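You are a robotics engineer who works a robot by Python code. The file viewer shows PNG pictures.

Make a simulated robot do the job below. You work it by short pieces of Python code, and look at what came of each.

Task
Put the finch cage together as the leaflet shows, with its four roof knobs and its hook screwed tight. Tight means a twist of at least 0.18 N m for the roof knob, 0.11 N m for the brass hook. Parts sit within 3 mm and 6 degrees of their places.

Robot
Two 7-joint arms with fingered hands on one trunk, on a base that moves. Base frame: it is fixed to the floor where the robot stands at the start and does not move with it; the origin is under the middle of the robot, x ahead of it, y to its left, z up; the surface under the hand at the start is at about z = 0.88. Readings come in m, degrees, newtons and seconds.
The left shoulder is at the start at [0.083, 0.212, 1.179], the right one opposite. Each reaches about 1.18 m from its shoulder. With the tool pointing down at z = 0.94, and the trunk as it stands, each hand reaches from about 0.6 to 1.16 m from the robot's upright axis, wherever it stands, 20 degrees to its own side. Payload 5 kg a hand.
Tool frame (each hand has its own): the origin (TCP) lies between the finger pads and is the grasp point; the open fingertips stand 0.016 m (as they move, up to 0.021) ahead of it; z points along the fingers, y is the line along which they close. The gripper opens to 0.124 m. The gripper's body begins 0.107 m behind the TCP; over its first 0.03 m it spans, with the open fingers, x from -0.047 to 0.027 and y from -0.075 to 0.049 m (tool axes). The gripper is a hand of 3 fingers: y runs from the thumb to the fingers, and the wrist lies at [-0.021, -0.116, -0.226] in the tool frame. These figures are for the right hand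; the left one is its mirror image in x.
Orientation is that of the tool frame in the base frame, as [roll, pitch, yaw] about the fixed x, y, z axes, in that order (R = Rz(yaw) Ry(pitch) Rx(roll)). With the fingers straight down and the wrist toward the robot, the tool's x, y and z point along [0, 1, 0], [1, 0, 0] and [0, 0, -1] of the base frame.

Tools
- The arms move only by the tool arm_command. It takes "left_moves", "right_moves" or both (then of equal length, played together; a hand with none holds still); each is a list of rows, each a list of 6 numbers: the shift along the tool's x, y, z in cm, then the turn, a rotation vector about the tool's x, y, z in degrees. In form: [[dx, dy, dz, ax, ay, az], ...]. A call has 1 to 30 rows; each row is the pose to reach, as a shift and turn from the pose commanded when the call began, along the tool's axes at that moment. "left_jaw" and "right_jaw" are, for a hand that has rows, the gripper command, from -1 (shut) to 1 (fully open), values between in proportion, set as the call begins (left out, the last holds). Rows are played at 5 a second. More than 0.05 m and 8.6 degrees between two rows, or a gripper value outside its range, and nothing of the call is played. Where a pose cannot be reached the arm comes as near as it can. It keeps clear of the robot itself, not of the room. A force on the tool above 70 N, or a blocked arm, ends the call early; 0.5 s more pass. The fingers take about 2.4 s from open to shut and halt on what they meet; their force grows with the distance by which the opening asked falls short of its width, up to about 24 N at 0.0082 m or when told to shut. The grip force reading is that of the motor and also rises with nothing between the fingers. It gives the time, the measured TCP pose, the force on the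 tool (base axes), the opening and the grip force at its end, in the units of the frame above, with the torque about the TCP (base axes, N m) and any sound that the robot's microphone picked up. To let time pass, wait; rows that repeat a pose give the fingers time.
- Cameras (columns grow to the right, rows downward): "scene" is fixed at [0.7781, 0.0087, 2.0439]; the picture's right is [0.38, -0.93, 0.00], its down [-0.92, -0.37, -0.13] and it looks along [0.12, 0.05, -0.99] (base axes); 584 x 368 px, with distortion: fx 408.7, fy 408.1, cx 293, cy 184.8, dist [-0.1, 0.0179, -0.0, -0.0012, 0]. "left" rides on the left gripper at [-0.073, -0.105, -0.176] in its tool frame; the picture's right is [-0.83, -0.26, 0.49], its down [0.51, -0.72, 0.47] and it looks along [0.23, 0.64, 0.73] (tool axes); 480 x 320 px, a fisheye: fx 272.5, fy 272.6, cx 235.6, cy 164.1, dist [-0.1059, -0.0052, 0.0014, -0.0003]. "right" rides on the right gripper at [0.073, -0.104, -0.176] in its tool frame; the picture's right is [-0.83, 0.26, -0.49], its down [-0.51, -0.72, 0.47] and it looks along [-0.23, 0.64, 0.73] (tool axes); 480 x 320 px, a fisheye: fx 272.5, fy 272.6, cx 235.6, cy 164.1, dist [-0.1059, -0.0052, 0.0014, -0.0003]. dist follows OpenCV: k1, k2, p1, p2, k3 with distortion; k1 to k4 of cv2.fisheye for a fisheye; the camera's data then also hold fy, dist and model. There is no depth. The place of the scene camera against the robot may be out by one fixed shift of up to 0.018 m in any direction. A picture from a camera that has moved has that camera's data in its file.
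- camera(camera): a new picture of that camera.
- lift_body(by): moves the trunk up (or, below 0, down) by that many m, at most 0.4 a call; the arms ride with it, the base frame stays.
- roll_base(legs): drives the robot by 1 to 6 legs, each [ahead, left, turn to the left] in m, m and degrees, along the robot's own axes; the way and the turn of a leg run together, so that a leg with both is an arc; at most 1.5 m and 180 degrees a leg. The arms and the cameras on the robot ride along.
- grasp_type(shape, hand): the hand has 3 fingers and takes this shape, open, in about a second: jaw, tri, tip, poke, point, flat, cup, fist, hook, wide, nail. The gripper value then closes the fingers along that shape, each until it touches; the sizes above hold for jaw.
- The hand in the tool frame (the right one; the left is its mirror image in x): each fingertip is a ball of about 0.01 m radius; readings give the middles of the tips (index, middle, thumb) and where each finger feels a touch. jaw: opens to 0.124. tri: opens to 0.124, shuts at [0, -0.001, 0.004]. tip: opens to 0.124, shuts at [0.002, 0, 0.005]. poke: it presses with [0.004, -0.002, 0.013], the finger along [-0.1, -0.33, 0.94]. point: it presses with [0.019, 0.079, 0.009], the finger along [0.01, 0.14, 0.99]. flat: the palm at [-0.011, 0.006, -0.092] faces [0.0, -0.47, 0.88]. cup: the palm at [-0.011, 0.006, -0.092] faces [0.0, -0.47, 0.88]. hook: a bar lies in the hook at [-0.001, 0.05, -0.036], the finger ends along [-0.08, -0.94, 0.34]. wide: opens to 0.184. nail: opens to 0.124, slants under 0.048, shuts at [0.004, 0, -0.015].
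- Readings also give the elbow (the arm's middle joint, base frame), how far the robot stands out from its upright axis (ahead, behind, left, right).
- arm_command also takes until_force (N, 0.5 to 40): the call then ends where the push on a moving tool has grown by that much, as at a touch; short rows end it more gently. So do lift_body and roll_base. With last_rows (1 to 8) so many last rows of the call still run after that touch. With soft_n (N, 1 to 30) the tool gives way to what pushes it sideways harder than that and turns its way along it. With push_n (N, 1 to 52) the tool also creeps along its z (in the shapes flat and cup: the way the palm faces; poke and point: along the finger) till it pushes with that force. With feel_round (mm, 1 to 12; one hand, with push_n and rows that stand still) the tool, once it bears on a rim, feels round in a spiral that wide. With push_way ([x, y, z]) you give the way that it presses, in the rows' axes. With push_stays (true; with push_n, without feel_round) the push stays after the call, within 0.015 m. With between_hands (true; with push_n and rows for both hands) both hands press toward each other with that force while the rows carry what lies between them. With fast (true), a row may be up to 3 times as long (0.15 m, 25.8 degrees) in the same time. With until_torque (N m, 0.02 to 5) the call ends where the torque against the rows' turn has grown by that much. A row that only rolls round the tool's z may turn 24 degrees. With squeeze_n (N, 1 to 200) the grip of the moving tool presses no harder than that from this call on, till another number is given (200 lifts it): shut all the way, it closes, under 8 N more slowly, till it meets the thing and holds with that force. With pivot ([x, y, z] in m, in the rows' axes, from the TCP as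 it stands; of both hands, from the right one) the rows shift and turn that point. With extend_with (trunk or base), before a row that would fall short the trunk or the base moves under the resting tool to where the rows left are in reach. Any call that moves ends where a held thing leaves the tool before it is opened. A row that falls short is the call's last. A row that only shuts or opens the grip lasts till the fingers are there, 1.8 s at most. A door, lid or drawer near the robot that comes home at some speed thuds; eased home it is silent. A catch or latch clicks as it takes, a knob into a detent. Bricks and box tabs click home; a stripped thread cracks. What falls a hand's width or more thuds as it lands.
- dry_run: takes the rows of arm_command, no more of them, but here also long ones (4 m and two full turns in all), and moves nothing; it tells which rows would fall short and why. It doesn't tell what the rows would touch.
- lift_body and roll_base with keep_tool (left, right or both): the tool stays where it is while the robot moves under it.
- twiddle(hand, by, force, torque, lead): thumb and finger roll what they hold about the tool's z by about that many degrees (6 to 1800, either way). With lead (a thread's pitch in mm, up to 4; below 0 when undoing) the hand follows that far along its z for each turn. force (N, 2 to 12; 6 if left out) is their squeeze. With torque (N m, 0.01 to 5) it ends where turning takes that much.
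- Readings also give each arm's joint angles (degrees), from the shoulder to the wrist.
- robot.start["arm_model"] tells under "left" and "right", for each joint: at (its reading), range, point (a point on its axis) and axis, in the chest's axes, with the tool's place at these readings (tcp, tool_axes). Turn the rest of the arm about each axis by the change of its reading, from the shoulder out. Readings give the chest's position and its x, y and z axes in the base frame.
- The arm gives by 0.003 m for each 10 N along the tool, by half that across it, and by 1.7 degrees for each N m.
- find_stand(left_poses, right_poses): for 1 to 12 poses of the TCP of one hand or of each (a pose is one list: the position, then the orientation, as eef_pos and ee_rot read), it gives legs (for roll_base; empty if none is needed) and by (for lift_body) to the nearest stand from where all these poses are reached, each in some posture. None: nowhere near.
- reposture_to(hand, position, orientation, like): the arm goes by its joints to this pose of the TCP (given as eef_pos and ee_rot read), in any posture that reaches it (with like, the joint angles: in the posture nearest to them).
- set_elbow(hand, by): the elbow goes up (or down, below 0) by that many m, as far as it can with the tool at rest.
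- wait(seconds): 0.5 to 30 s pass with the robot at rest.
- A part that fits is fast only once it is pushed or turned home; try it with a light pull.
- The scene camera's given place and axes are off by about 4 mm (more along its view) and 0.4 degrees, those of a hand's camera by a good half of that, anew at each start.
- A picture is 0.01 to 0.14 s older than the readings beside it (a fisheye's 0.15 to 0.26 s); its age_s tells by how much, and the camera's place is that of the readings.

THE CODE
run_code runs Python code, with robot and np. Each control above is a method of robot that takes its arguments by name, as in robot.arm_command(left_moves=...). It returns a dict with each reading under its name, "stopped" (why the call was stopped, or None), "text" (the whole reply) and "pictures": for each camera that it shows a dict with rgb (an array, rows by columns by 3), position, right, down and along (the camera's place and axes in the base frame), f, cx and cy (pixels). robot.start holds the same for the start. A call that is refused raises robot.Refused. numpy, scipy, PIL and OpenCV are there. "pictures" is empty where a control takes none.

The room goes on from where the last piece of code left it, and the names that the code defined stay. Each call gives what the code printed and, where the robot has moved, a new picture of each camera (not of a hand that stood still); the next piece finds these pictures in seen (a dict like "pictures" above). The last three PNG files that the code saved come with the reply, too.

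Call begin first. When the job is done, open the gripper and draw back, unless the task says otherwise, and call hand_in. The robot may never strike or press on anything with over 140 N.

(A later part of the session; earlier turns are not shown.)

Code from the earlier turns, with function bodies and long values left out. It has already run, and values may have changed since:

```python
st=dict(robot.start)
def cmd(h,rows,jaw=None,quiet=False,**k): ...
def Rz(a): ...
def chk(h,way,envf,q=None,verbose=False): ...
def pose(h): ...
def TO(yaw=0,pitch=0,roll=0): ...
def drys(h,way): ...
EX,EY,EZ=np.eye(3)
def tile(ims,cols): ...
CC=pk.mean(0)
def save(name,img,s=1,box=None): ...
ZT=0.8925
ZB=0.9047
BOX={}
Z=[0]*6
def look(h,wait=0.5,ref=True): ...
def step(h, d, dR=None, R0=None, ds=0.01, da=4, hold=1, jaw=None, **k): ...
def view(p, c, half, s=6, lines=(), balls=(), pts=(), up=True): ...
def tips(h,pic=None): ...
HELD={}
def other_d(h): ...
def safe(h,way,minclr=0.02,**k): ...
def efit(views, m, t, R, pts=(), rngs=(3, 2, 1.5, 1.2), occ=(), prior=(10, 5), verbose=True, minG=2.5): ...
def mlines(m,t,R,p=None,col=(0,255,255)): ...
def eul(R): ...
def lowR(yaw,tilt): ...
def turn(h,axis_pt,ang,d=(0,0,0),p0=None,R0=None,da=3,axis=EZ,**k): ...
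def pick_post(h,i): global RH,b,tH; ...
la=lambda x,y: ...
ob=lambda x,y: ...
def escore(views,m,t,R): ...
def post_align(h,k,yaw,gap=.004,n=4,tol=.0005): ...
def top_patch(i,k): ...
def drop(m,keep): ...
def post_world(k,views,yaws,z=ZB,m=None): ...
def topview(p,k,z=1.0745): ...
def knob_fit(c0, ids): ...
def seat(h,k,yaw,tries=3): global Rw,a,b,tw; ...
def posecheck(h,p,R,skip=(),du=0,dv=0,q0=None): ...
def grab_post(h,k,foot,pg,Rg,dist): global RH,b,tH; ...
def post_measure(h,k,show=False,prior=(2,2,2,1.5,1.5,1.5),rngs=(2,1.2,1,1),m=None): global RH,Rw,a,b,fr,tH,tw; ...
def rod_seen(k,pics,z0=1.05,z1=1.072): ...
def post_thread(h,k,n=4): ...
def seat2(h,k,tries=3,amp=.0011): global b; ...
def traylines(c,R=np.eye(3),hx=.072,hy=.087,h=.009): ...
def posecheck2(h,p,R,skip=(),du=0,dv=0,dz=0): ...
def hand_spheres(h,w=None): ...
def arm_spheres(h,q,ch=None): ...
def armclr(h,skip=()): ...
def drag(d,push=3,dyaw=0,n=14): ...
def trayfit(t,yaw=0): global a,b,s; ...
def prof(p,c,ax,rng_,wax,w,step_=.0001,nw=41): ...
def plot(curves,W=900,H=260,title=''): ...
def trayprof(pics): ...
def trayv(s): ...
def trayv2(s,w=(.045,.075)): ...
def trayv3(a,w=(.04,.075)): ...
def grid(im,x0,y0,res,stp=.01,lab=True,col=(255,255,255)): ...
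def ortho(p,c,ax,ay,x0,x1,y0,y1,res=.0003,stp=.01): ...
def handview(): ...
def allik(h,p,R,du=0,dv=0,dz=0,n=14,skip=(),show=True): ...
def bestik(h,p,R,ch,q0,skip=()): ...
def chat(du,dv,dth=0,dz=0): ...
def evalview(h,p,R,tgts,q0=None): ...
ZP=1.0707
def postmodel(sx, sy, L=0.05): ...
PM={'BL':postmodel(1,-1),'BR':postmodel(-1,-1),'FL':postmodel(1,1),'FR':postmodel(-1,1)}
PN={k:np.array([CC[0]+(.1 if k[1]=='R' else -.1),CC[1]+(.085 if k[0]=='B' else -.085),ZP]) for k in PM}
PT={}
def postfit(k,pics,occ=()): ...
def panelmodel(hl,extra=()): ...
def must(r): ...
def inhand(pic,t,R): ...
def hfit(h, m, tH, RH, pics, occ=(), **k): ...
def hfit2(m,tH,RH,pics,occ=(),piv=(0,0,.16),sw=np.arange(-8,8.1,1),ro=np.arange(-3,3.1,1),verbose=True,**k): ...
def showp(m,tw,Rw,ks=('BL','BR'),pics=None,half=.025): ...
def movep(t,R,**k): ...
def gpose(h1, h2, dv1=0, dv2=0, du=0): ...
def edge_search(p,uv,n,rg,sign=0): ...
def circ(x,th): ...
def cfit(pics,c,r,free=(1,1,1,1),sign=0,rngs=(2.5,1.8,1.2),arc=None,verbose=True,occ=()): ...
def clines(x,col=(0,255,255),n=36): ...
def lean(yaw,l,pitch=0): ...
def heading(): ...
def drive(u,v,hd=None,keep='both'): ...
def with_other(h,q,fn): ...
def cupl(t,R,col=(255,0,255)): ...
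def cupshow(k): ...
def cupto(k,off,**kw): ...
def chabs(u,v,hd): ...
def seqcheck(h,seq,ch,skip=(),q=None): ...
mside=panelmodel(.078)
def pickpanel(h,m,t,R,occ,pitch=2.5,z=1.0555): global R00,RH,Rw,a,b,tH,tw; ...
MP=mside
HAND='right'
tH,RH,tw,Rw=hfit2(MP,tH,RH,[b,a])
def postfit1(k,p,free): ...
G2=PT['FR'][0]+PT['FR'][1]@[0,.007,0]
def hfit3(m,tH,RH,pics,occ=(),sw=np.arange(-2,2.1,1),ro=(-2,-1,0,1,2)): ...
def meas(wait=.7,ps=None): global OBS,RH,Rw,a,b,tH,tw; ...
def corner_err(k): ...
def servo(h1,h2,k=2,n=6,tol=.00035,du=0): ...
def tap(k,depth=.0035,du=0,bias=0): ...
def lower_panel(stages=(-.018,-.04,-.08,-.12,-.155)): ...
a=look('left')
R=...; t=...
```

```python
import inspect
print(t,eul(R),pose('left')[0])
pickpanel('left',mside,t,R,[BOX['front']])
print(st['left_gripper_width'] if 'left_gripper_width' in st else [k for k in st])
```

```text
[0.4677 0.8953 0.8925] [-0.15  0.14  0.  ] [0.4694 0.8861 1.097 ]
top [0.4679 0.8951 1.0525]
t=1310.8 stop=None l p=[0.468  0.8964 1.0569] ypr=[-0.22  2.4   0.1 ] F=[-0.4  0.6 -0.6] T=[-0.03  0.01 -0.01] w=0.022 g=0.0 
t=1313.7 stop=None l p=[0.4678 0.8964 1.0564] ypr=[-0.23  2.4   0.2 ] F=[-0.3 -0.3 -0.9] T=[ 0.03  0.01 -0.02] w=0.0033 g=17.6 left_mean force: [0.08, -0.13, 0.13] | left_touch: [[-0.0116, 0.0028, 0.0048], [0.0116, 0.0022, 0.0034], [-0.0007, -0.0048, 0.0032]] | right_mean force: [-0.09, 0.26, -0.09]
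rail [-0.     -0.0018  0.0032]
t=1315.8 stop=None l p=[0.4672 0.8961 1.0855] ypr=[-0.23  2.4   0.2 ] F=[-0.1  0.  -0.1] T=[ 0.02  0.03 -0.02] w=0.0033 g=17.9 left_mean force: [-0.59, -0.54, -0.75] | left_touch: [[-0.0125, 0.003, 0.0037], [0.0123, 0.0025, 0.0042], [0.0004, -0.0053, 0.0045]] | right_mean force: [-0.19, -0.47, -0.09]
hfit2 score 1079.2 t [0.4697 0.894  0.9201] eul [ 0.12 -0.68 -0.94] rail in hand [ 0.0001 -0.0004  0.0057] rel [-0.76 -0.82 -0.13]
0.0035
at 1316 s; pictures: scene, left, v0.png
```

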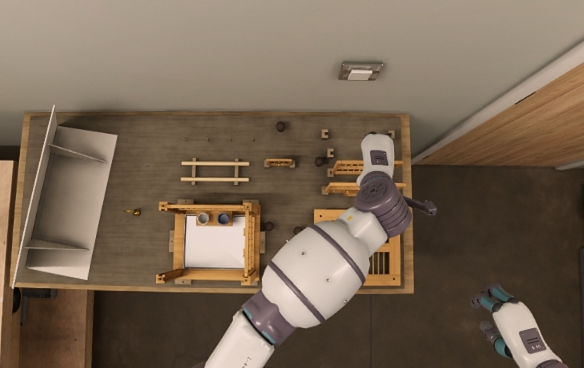

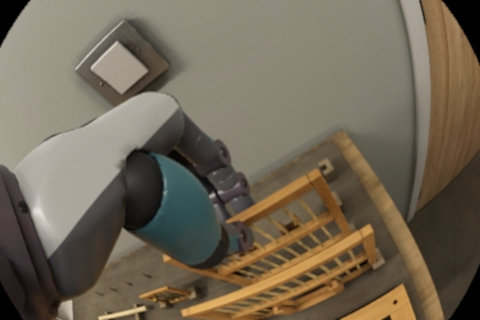

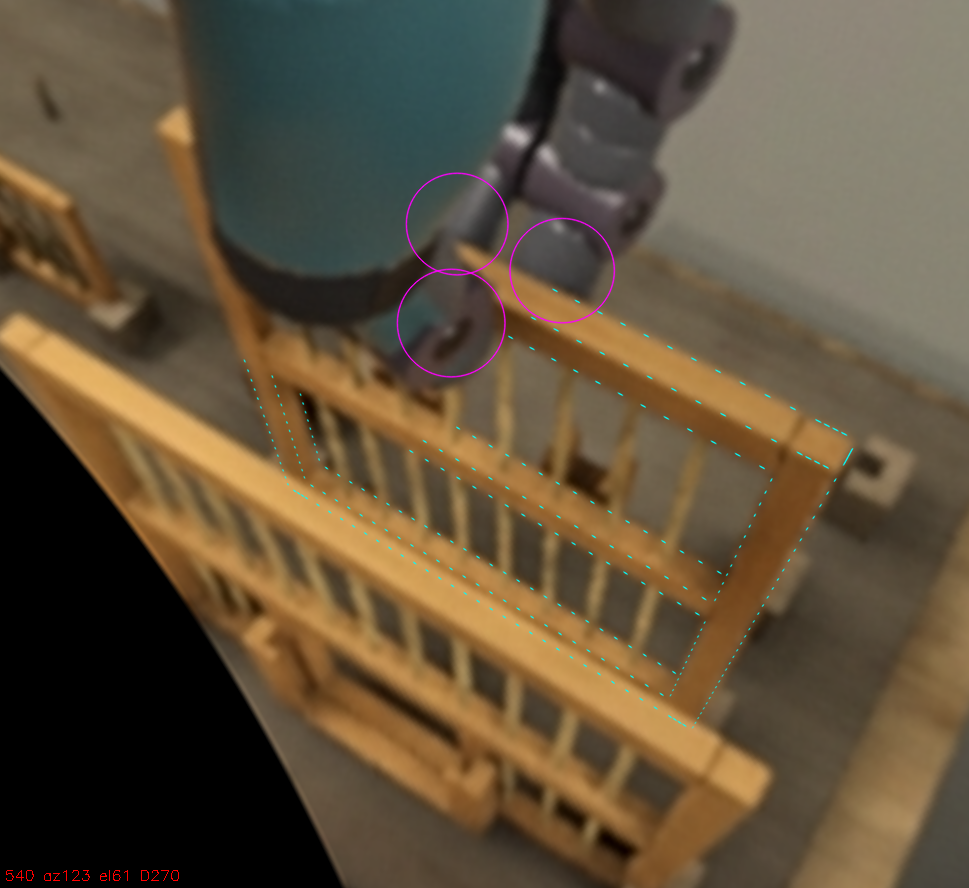

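```python
BOX.pop('side1')
must(step('left',[0,0,.18],ds=.02,hold=1,until_force=5))
way=[((0.30,0.80,1.285),TO(-20,2.5)),((0.08,0.72,1.285),TO(-65,2.5)),((-0.06,0.702,1.28),TO(-89,2.5))]
print(chk('left',way,other_d('left')), drys('left',way))
```

```text
t=1324.1 stop=None l p=[0.4687 0.8943 1.2649] ypr=[-0.22  2.4   0.1 ] F=[ 0.1  0.1 -0.2] T=[0.03 0.02 0.  ] w=0.0029 g=18.2 left_touch: [[-0.0135, 0.0032, 0.0051], [0.0115, 0.0026, 0.0048], [-0.0002, -0.004, 0.0039]]
((np.float64(0.134), 5), np.float64(0.0), array([ 98.,  52., -72.,  70., 120., -91., -64.])) ['every row is in reach', 'left fingertips at the last pose, as now bent (base frame): [[0.626, 0.296, 1.276], [0.649, 0.307, 1.276], [0.629, 0.323, 1.277]]']
at 1324 s; pictures: scene, left
```

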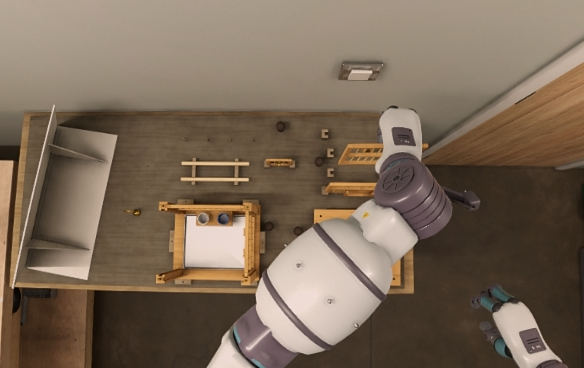

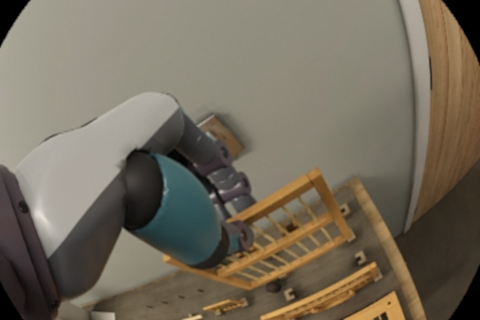

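```python
way=[((0.468,0.88,1.29),TO(0,2.5)),((0.30,0.80,1.29),TO(-20,2.5)),((0.08,0.72,1.29),TO(-65,2.5)),((-0.045,0.702,1.285),TO(-89,2.5))]
must(safe('left',way,ds=.025,da=5))
w2=[((0.40,0.50,1.17),TO(-5,10)),((0.071,0.515,1.12),TO(-27,16)),((0.071,0.525,1.08),TO(-27,16))]
print(chk('right',w2,other_d('right')),drys('right',w2))
```

```text
t=1329.8 stop=None l p=[-0.0468  0.7043  1.2857] ypr=[-89.04   2.6    0.4 ] F=[ 0.1  0.2 -0.1] T=[-0.   -0.01  0.02] w=0.0029 g=17.8 left_touch: [[-0.0136, 0.0039, 0.0054], [0.0117, 0.0037, 0.0045], [-0.0002, -0.0043, 0.0039]]
   clr plan (np.float64(0.136), 5) now (np.float64(0.19), 1) q [97.2, 51.1, -70.0, 70.7, 119.1, -90.6, -62.9]
((np.float64(0.079), 0), np.float64(0.0), array([ 101.,   -4., -106.,  104.,   50., -111.,  131.])) ['every row is in reach', 'right fingertips at the last pose, as now bent (base frame): [[0.544, 0.134, 1.08], [0.54, 0.111, 1.08], [0.496, 0.127, 1.067]]']
at 1330 s; pictures: scene, left
```

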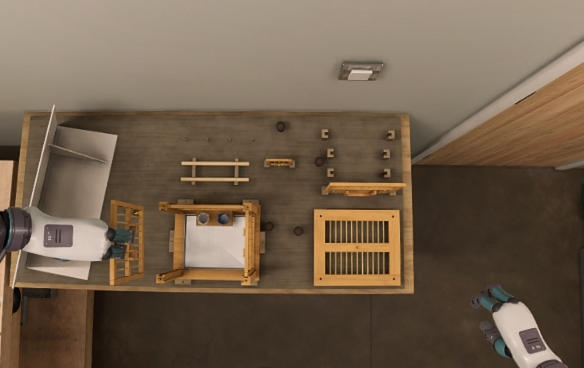

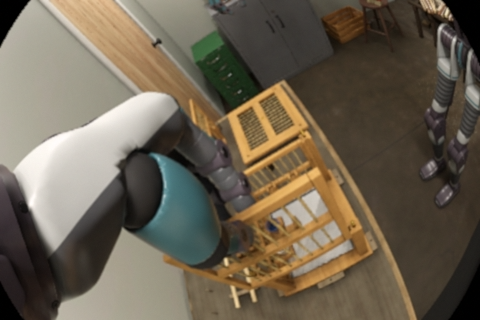

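```python
must(safe('right',w2,ds=.035,da=6))
HAND='left'; MP=mside; HL=.078; OCC=[]
b=look('right',.5); a=look('left',0)
postfit1('FL',b,(1,1,0,0,0,1)); postfit1('BL',b,(1,0,0,0,0,1))
G1=PT['FL'][0]+[0,.007,0]; G2=PT['BL'][0]+[0,-.007,0]; print(G1,G2)
meas(ps=[a,b])
save('v0.png',tile(showp(MP,tw,Rw,('FL','BL'),half=.04),2))
```

```text
t=1335.1 stop=None r p=[0.0713 0.5284 1.0767] ypr=[-26.84  15.8   -0.31] F=[-0.5 -0.  -0.1] T=[ 0.03 -0.01  0.01] w=0.0275 g=0.0 left_touch: [[-0.0136, 0.0041, 0.0043], [0.0116, 0.0024, 0.0037], [-0.0006, -0.0056, 0.0035]]
   clr plan (np.float64(0.079), 0) now (np.float64(0.087), 0) q [95.9, -2.1, -101.0, 103.5, 43.8, -114.7, 125.7]
FL [-0.16 -0.03] yaw 0.7
BL [1.16 0.29] yaw -11.0
[-0.0219  0.6243  1.0707] [-0.0206  0.7806  1.0707]
pic542 eul [-87.81  -0.35  -0.54] c+ [-26.04  -0.7   51.32] c- [-33.34  -1.15  49.84] obs lat -26.10 -33.13 x -0.1 rel [-0.5  -0.52  0.66] hand [-88.97   2.49   0.19] lm 5 3
at 1336 s; pictures: scene, right, v0.png
```

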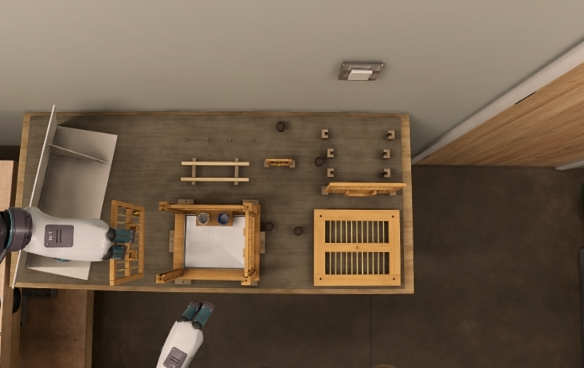

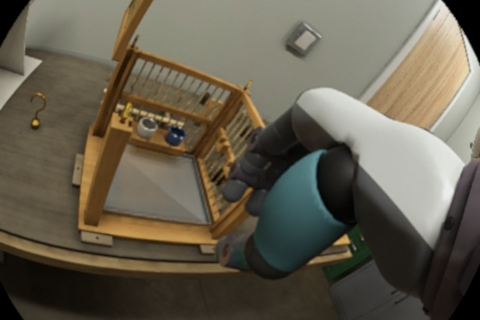

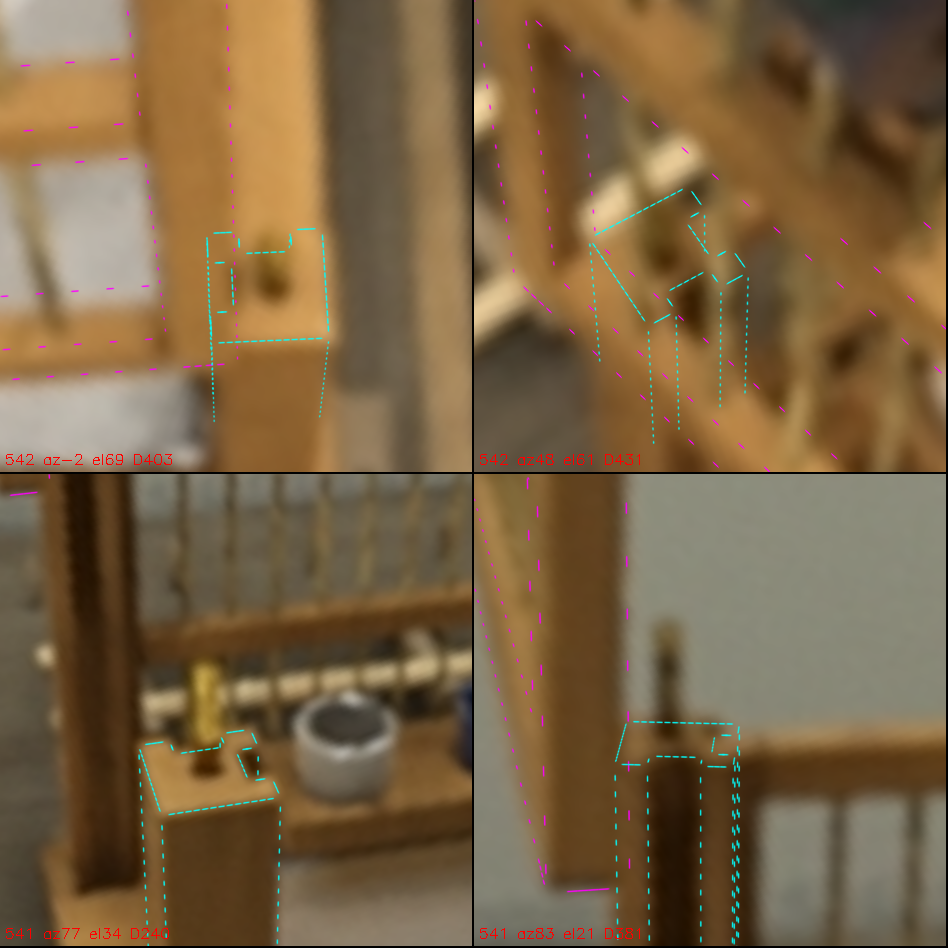

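```python
k='BL'
ims=[]
for yaw in (0,-5,-11):
    t_,R_=efit([(b,None)],PM[k],PN[k],Rz(yaw),free=(1,0,0,0,0,0),rngs=(2,1.5,1.2),prior=(2,),verbose=False)
    print(yaw,((t_-PN[k])*1000).round(2),escore([(b,None)],PM[k],t_,R_))
    ims.append(view(b,PN[k]+[0,0,-.005],.022,22,mlines(PM[k],t_,R_,b)))
ims.append(view(b,PN[k]+[0,0,-.005],.022,22))
ims.append(view(a,PN[k]+[0,0,-.005],.022,22)); ims.append(view(a,PN[k]+[0,0,-.005],.022,22,mlines(PM[k],*PT[k],a)))
save('v0.png',tile(ims,3))
```

```text
0 [-0.72  0.    0.  ] 389.8787899463548
-5 [0.12 0.   0.  ] 374.6652265286587
-11 [1.01 0.   0.  ] 398.95380162199507
at 1336 s; pictures: v0.png
```

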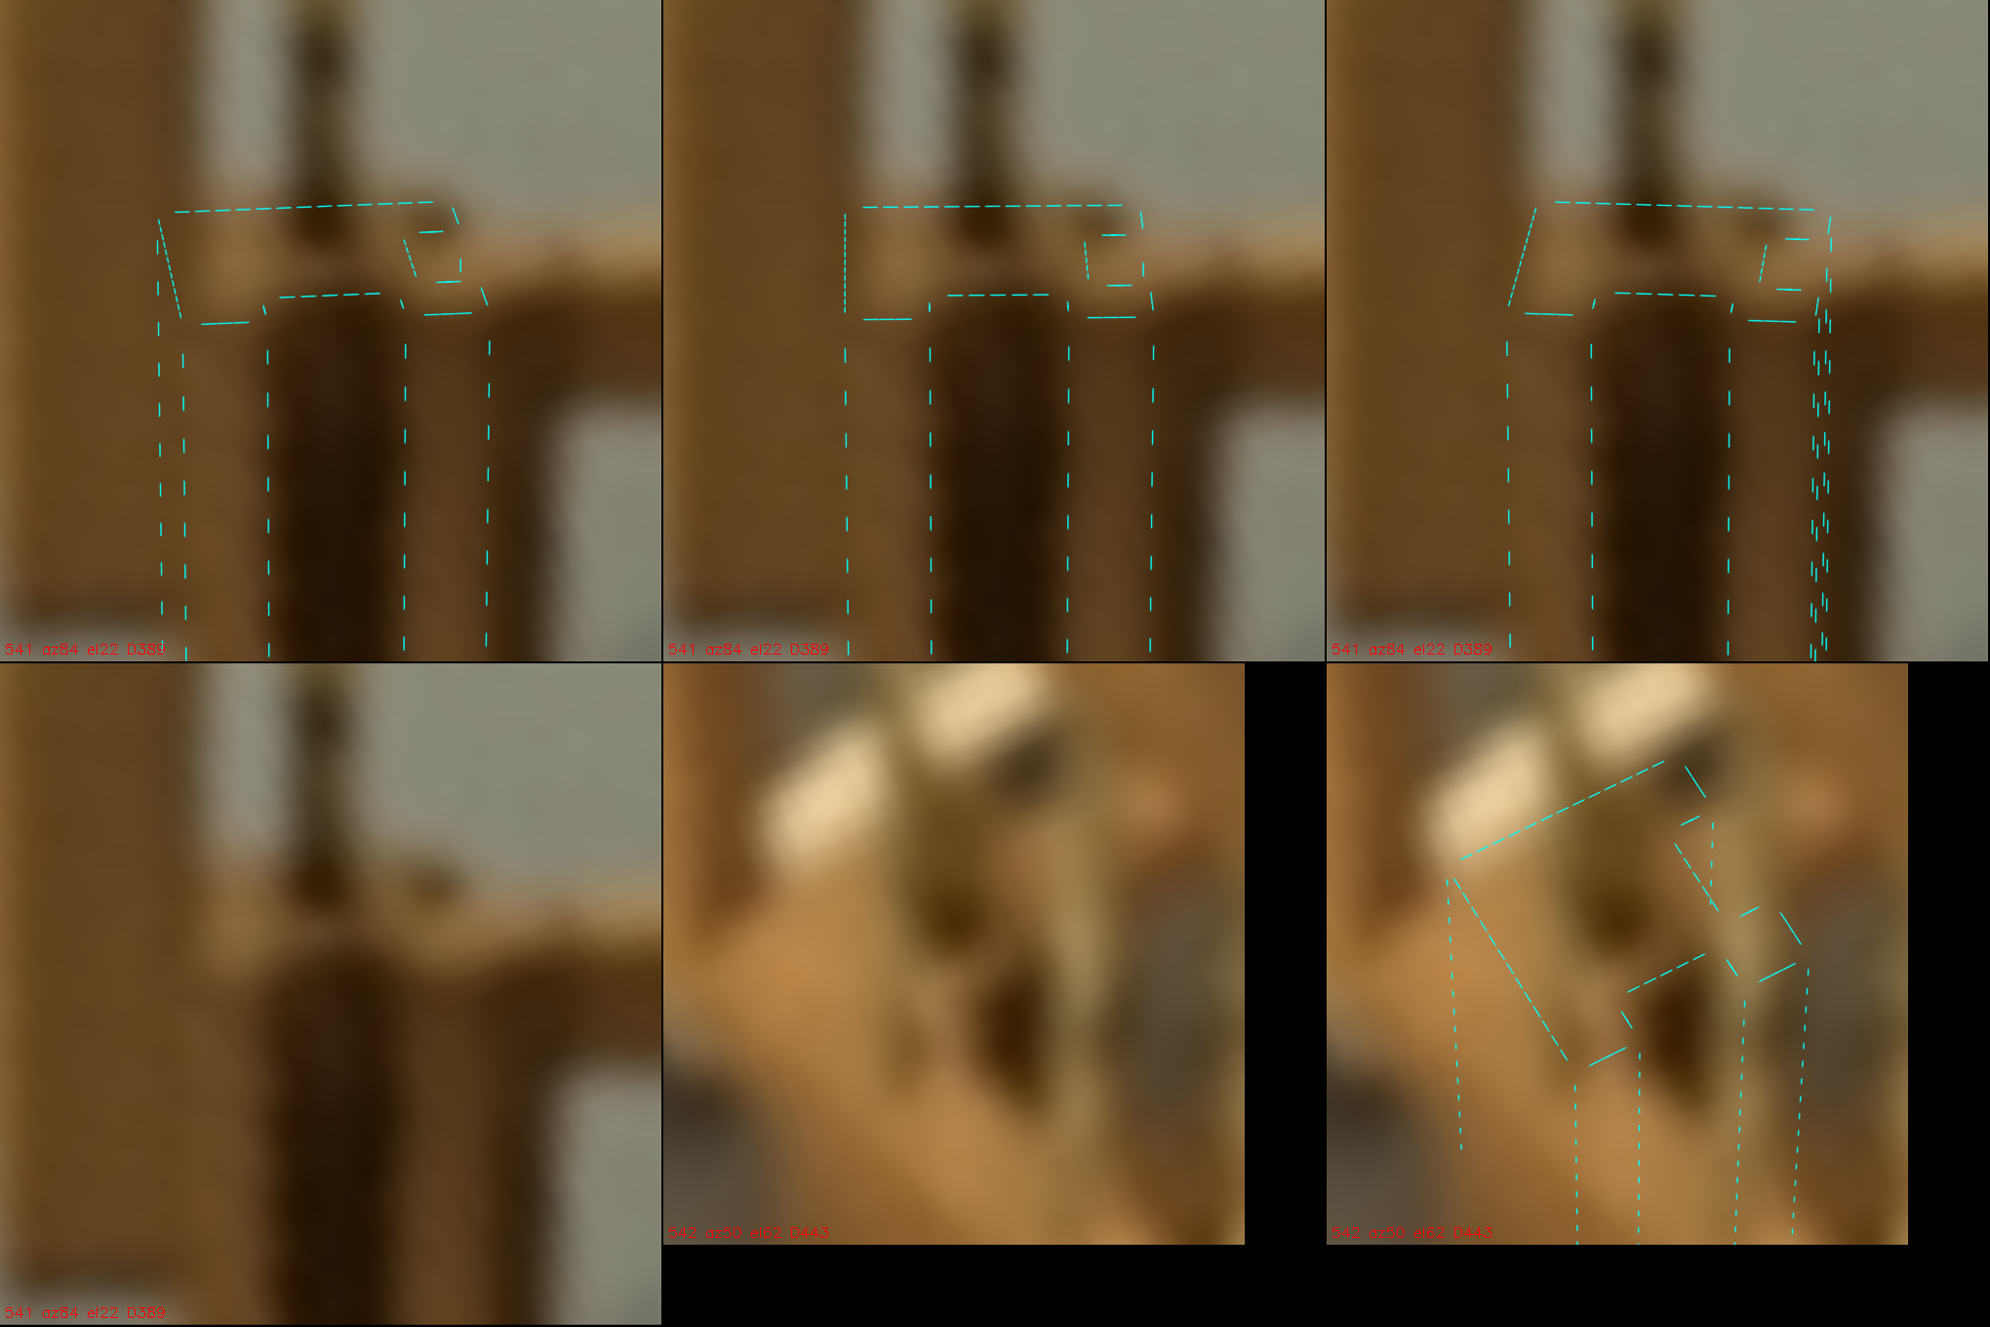

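```python
postfit1('BL',b,(1,0,0,0,0,0)); G2=PT['BL'][0]+[0,-.007,0]
must(movep(*gpose(.033,.036),ds=.006,quiet=True)); meas()
must(movep(*gpose(.012,.017),ds=.004,until_force=1.5,quiet=True)); meas()
save('v0.png',tile(showp(MP,tw,Rw,('FL','BL')),2))
```

```text
BL [-0.72  0.  ] yaw -0.0
pic543 eul [-89.69  -0.06   1.02] c+ [ 0.57 -0.22 32.96] c- [ 0.29 -0.28 35.75] obs lat 0.58 0.81 x -0.0 rel [-0.56 -0.44  0.69] hand [-90.96   2.8    1.69] lm 6 3
pic545 eul [-89.75  -0.23   1.55] c+ [-0.95  0.27 12.74] c- [-1.04  0.17 16.97] obs lat -0.78 0.34 x 0.2 rel [-0.69 -0.95  1.02] hand [-91.41   2.74   2.72] lm 7 3
at 1340 s; pictures: scene, left, v0.png
```

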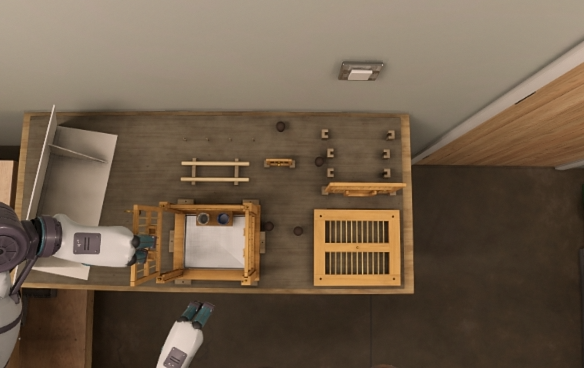

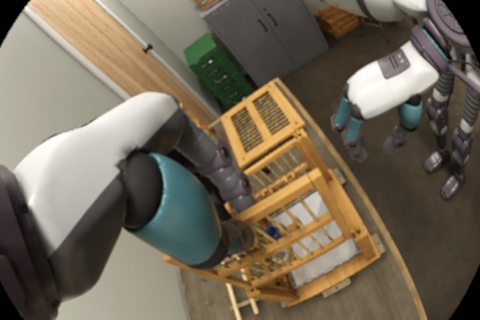

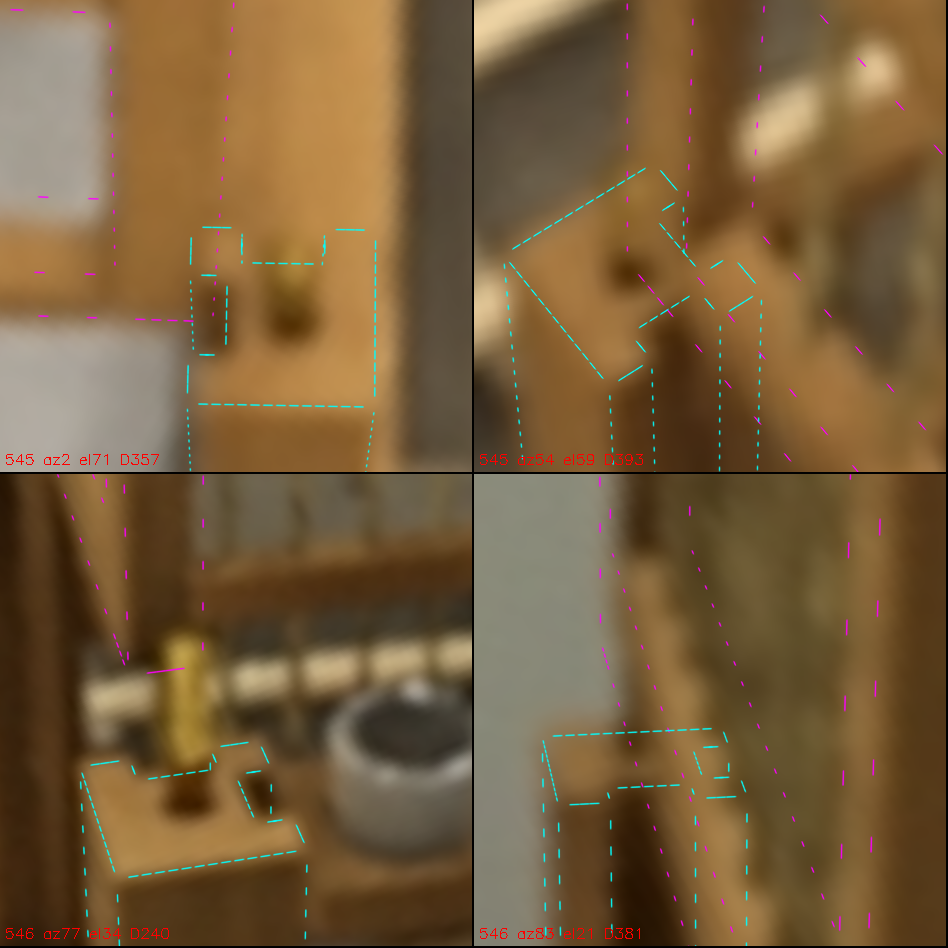

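```python
e=corner_err(1); e2=corner_err(2); print(np.round(e,4),np.round(e2,4))
must(movep(*gpose(.0045,.009,dv1=0,dv2=-.001*np.sign(np.cross(EZ,(G1-G2))[0])),ds=.003,until_force=1.5,quiet=True)); meas()
print(np.round(corner_err(1),4))
ok=tap(1); print(ok)
save('v0.png',tile(showp(MP,tw,Rw,('FL','BL')),2))
```

```text
[-0.0009 -0.0008 -0.0003  0.0127] [-0.001   0.0003 -0.0002  0.017 ]
pic547 eul [-89.26   0.29   1.62] c+ [ 1.21 -0.43  4.17] c- [-0.26 -0.54  8.59] obs lat 1.92 1.01 x 0.2 rel [-0.66 -0.89  1.06] hand [-90.95   3.22   2.74] lm 5 3
[0.0012 0.0019 0.0004 0.0042]
pic549 eul [-89.54   0.55   1.89] c+ [ 0.23 -0.44 -4.12] c- [-0.51 -0.56  1.01] obs lat 0.69 0.81 x -0.0 rel [-0.37 -0.59  0.74] hand [-90.9    3.2    2.71] lm 5 3
True
at 1344 s; pictures: scene, left, v0.png
```

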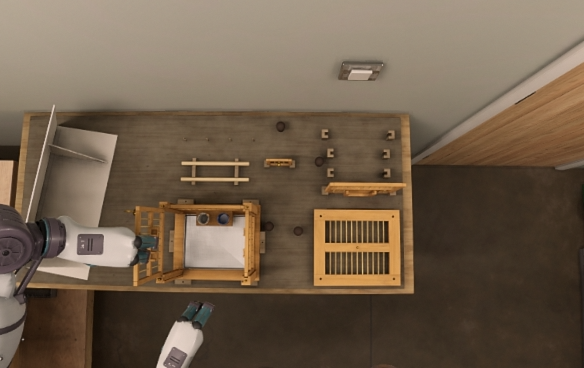

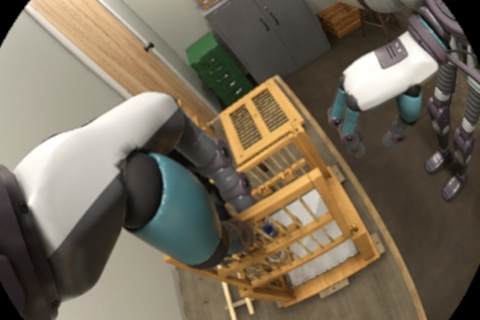

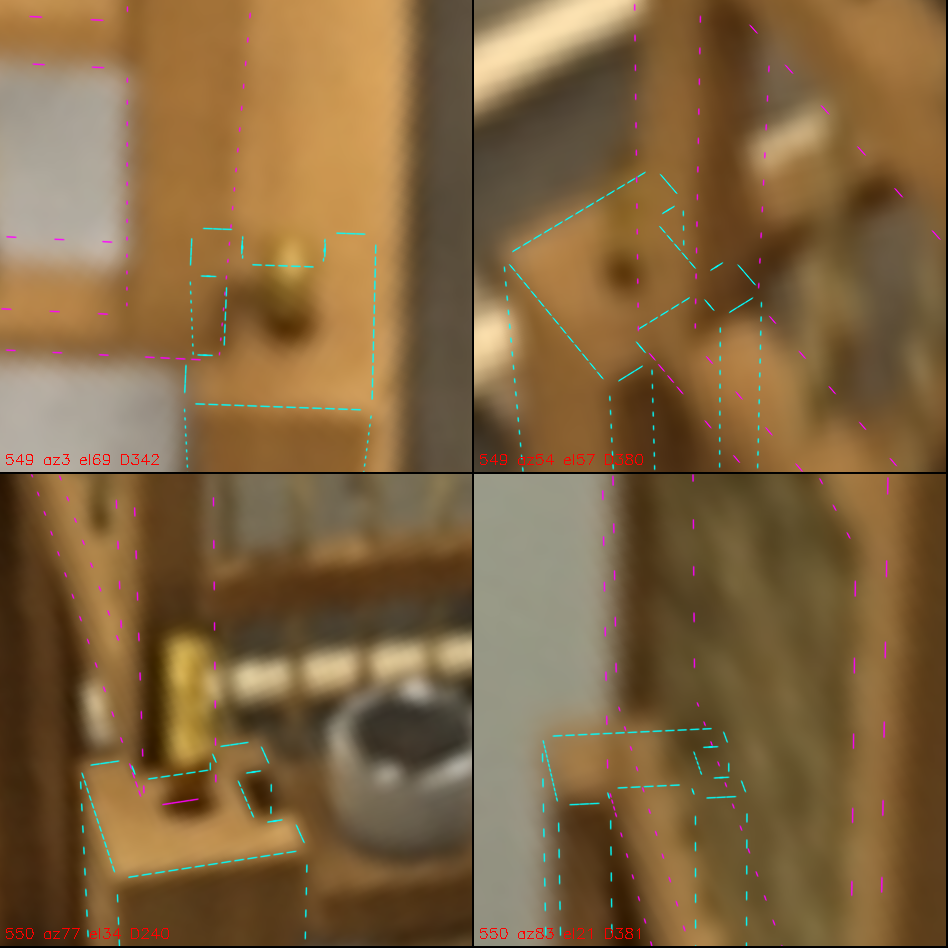

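```python
r=step('left',[0,0,-.0055],ds=.0015,until_force=2); meas()
save('v0.png',tile(showp(MP,tw,Rw,('FL','BL')),2))
```

```text
t=1344.9 stop=None l p=[-0.02    0.6961  1.2285] ypr=[-91.07   3.2    2.7 ] F=[ 0.3  0.3 -0.3] T=[-0.03 -0.01 -0.01] w=0.0029 g=18.0 left_touch: [[-0.0133, 0.0041, 0.0044], [0.0115, 0.0035, 0.0041], [-0.0023, -0.0052, 0.0034]]
pic551 eul [-89.53   0.48   1.64] c+ [ 0.15 -0.52 -8.88] c- [-0.6  -0.62 -4.42] obs lat 0.28 0.25 x 0.1 rel [-0.42 -0.84  0.78] hand [-90.93   3.18   2.71] lm 6 3
at 1346 s; pictures: scene, left, v0.png
```

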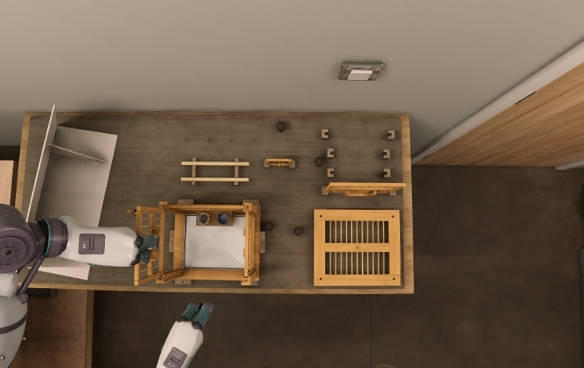

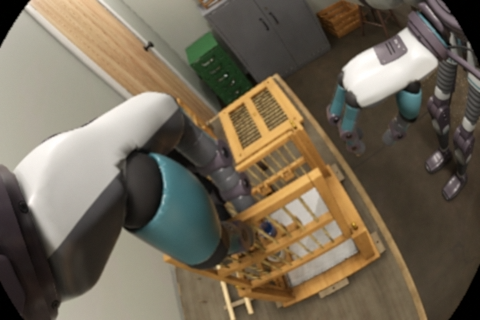

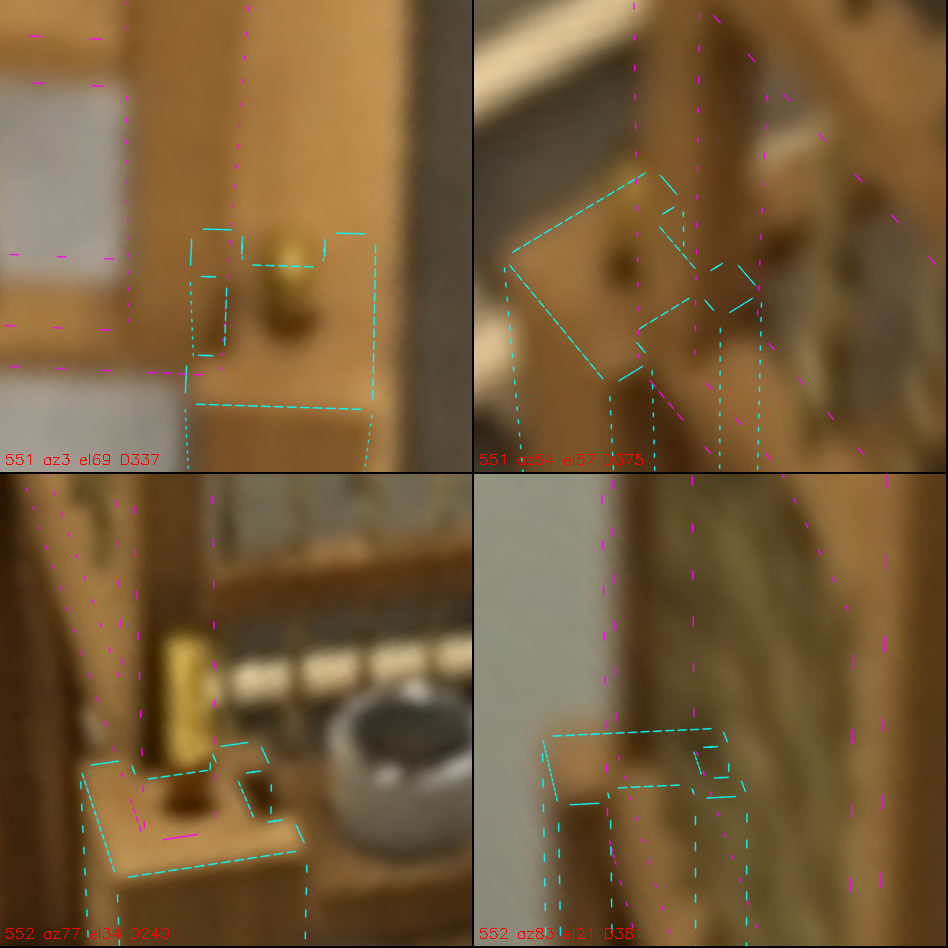

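```python
BOX_sv={k:BOX.pop(k) for k in ['rodFL','rodBL','postFL','postBL']}
print(chk('left',[(np.array([-.02,.70,1.09]),TO(-90.5,2.8,1))],other_d('left')))
BOX.update(BOX_sv)
lower_panel()
save('v0.png',view(b,[-.02,.70,.99],(.12,.12),5,mlines(MP,tw,Rw,b)))
```

```text
((np.float64(0.062), 1), np.float64(0.0), array([ 83.,  52., -73.,  75., 116., -77., -71.]))
pic553 eul [-89.17   0.06  -0.21] c+ [  0.69  -0.86 -18.11] c- [ -1.02  -0.92 -18.68] obs lat 0.73 0.74 x 0.0 rel [-0.44 -1.01  1.13] hand [-90.84   2.83   1.02] lm 4 4
pic555 eul [-88.94  -0.27   0.29] c+ [ -0.05   0.83 -40.38] c- [ -2.38   0.77 -39.59] obs lat -0.43 0.76 x -0.1 rel [-0.69 -0.97  2.25] hand [-91.76   2.71   1.48] lm 3 3
t=1352.1 stop=TOUCH row 9  l p=[-0.0205  0.7014  1.1558] ypr=[-92.56   2.7    0.9 ] F=[-0.8  0.7 -1.8] T=[0.03 0.05 0.06] w=0.0033 g=18.0 left_touch: [[-0.0135, 0.0029, 0.0044], [0.0126, 0.0024, 0.0036], [-0.0002, -0.005, 0.004]]
Traceback (most recent call last):
  File "code229", line 4, in <module>
    lower_panel()
    ~~~~~~~~~~~^^
  File "code217", line 3, in lower_panel
    must(movep(*gpose(h,h),ds=.003 if h>-.03 else .005,da=.5,until_force=2.5,quiet=True)); meas(.5)
    ~~~~^^^^^^^^^^^^^^^^^^^^^^^^^^^^^^^^^^^^^^^^^^^^^^^^^^^^^^^^^^^^^^^^^^^^^^^^^^^^^^^^^
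  File "code166", line 2, in must
    assert r is not None and not r['stopped'], 'move refused or stopped'
           ^^^^^^^^^^^^^^^^^^^^^^^^^^^^^^^^^^
AssertionError: move refused or stopped
at 1352 s; pictures: scene, left
```

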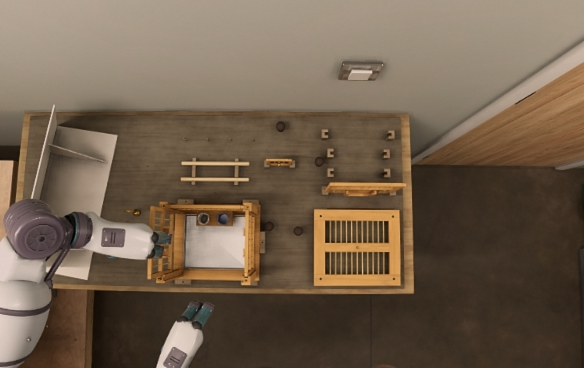

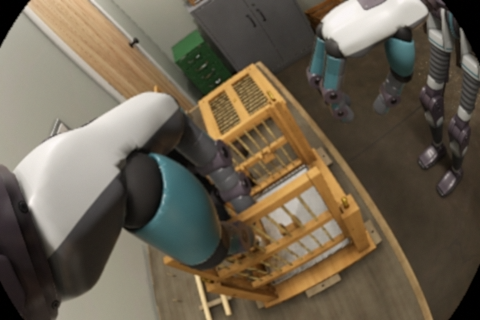

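```python
step('left',[0,0,0],Rz(1.8),hold=2); meas()
r=step('left',[0,0,-.04],ds=.005,until_force=3); meas()
```

```text
t=1353.0 stop=None l p=[-0.0202  0.7016  1.1557] ypr=[-91.06   2.7    0.9 ] F=[-0.3 -0.3  0.4] T=[ 0.03 -0.    0.05] w=0.0028 g=17.7 left_mean force: [-0.46, 0.93, -0.24] | left_touch: [[-0.013, 0.0028, 0.0037], [0.0131, 0.0035, 0.0045], [0.0001, -0.0046, 0.0044]] | right_mean force: [0.06, -0.18, -0.19]
pic557 eul [-88.31  -0.78  -0.12] c+ [  0.42  -0.67 -79.2 ] c- [ -3.63  -0.77 -79.52] obs lat 0.79 -4.53 x -0.1 rel [-1.16 -0.85  2.16] hand [-91.     2.7    0.93] lm 5 3
t=1356.2 stop=TOUCH row 9  l p=[-0.019   0.7029  1.1165] ypr=[-90.96   2.7    0.9 ] F=[ 0.1 -0.1  0.9] T=[-0.01  0.    0.03] w=0.0024 g=17.8 left_touch: [[-0.0131, 0.0034, 0.0039], [0.0122, 0.0033, 0.0042], [-0.0004, -0.0048, 0.0042]]
pic559 eul [-88.51  -0.7   -0.03] c+ [  -0.09    0.1  -118.86] c- [  -3.6     0.01 -118.94] obs lat -0.37 -0.22 x -0.1 rel [-1.12 -0.71  1.96] hand [-91.01   2.73   0.89] lm 5 3
at 1357 s; pictures: scene, left
```

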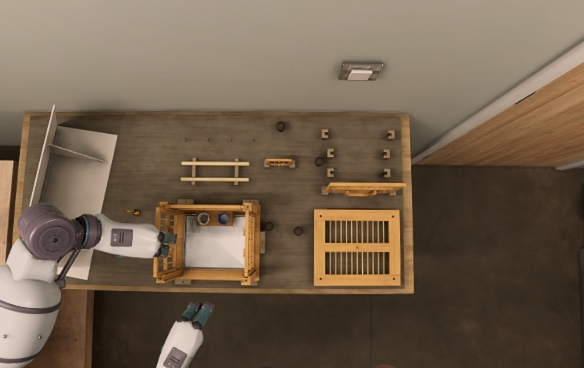

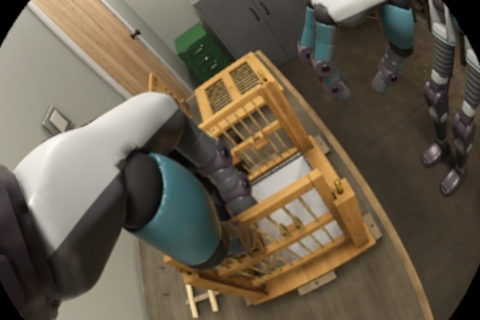

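```python
save('v0.png',tile([view(b,[-.02,.70,1.02],(.07,.11),5,mlines(MP,tw,Rw,b,(255,0,255))),view(b,[-.02,.70,1.02],(.07,.11),5)],2))
save('v1.png',tile([view(a,[-.02,.70,1.04],(.13,.10),4,mlines(MP,tw,Rw,a,(255,0,255))+mlines(PM['BL'],*PT['BL'],a)+mlines(PM['FL'],*PT['FL'],a))],1))
```

```text
at 1357 s; pictures: v0.png, v1.png
```

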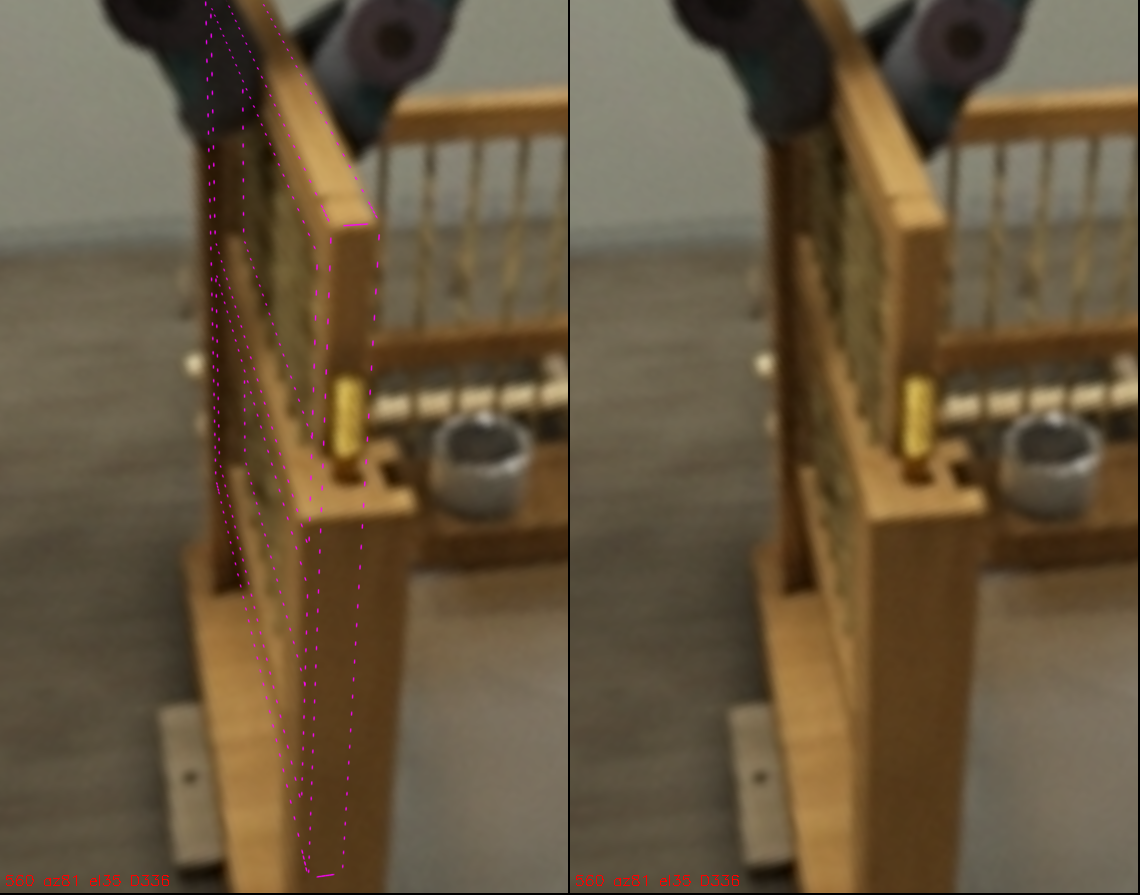

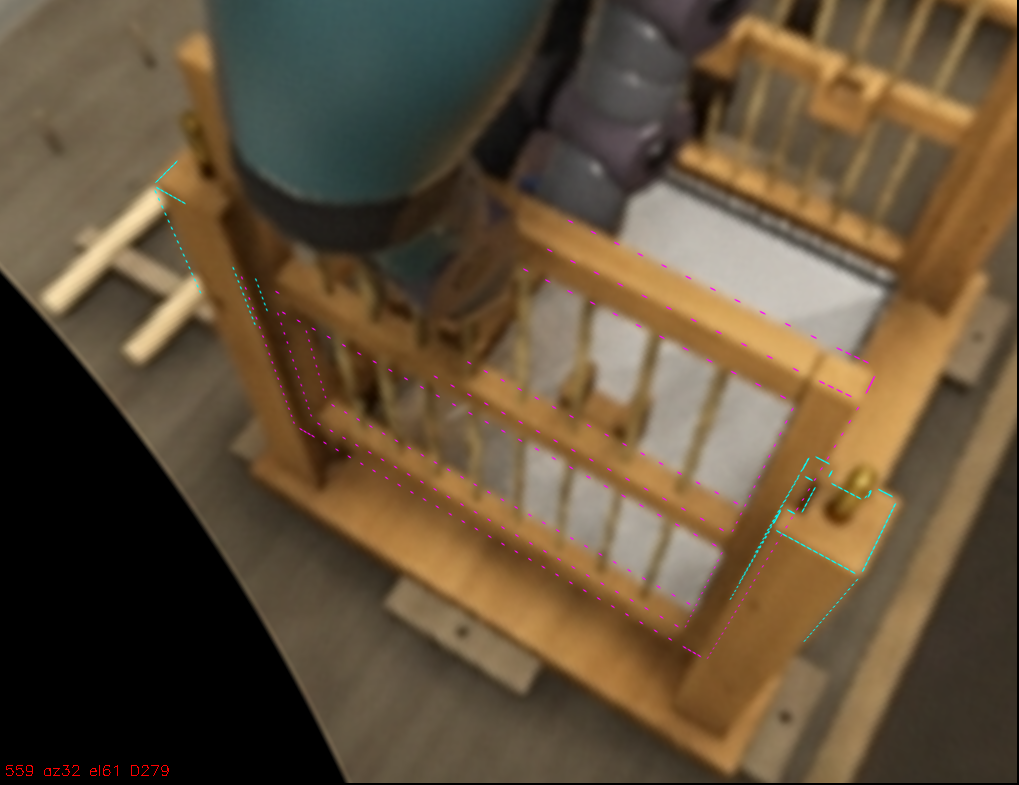

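```python
r=step('left',[0,0,-.037],ds=.004,until_force=3.5)
r=step('left',[0,0,-.016],ds=.0012,until_force=3); meas(.5)
```

```text
t=1359.4 stop=None l p=[-0.0196  0.7024  1.0796] ypr=[-90.96   2.7    0.9 ] F=[-2.1  0.7  0.9] T=[-0.01  0.04  0.04] w=0.0024 g=18.3 left_touch: [[-0.0128, 0.0029, 0.0038], [0.0125, 0.002, 0.0038], [0.0003, -0.0055, 0.004]]
t=1362.0 stop=TOUCH row 11  l p=[-0.02    0.7026  1.0693] ypr=[-91.06   2.8    0.9 ] F=[-0.2 -0.2  0.6] T=[ 0.02  0.02 -0.03] w=0.0024 g=18.3 left_touch: [[-0.0135, 0.0028, 0.0042], [0.0117, 0.0009, 0.0044], [-0.0012, -0.0047, 0.0041]]
pic561 eul [-88.7   -2.98   0.97] c+ [  -6.68    0.9  -166.76] c- [  -9.53    0.81 -164.13] obs lat -7.03 -7.26 x -1.1 rel [-3.41  0.25  1.69] hand [-90.97   2.73   0.89] lm 3 4
at 1363 s; pictures: scene, left
```

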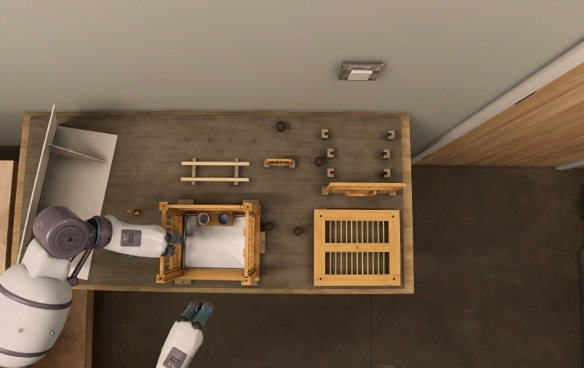

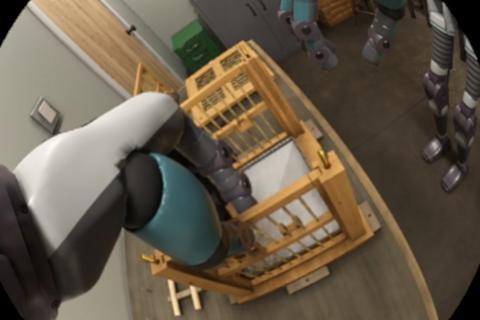

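```python
r=step('left',[0,0,-.002],ds=.001,until_force=3,hold=2)
cmd('left',[Z]*5,jaw=-.55)
must(step('left',[0,0,.06],ds=.008,until_force=3))
a=look('left'); b=look('right',0)
tL=np.array([CC[0]-.1,CC[1],ZB]); RL=Rz(-90)
t_,R_=efit([(a,None),(b,None)],mside,tL,RL,free=(1,1,1,0,1,0),prior=(1,1,3,.5,.5,.5),verbose=True,rngs=(2,1.5,1.2)) if False else (tL,RL)
save('v0.png',tile([view(b,[-.02,.70,1.0],(.07,.12),5,mlines(MP,tL,RL,b,(255,0,255))),view(a,[-.02,.70,1.02],(.13,.12),4.5,mlines(MP,tL,RL,a,(255,0,255)))],2))
BOX['pleft']=(np.array([-.0257,.6243,ZB]),np.array([-.0077,.7803,ZP]))
```

```text
t=1363.7 stop=TOUCH row 3  l p=[-0.0199  0.7024  1.0693] ypr=[-91.06   2.7    0.9 ] F=[-1.   0.6  0.5] T=[0.01 0.04 0.02] w=0.0024 g=17.8 left_touch: [[-0.0121, 0.0033, 0.004], [0.0118, 0.0024, 0.0036], [-0.0009, -0.0054, 0.0039]]
t=1366.0 stop=None l p=[-0.0198  0.7025  1.069 ] ypr=[-91.06   2.8    0.9 ] F=[0.3 0.8 0.5] T=[-0.02  0.02  0.  ] w=0.0271 g=0.1 left_mean force: [-0.12, 0.04, 0.23] | right_mean force: [0.11, 0.02, 0.15]
t=1368.8 stop=None l p=[-0.0188  0.7022  1.1293] ypr=[-91.06   2.7    0.9 ] F=[-0.8 -0.4  0.1] T=[-0.05  0.04 -0.03] w=0.0271 g=0.0
at 1369 s; pictures: scene, left, v0.png
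```

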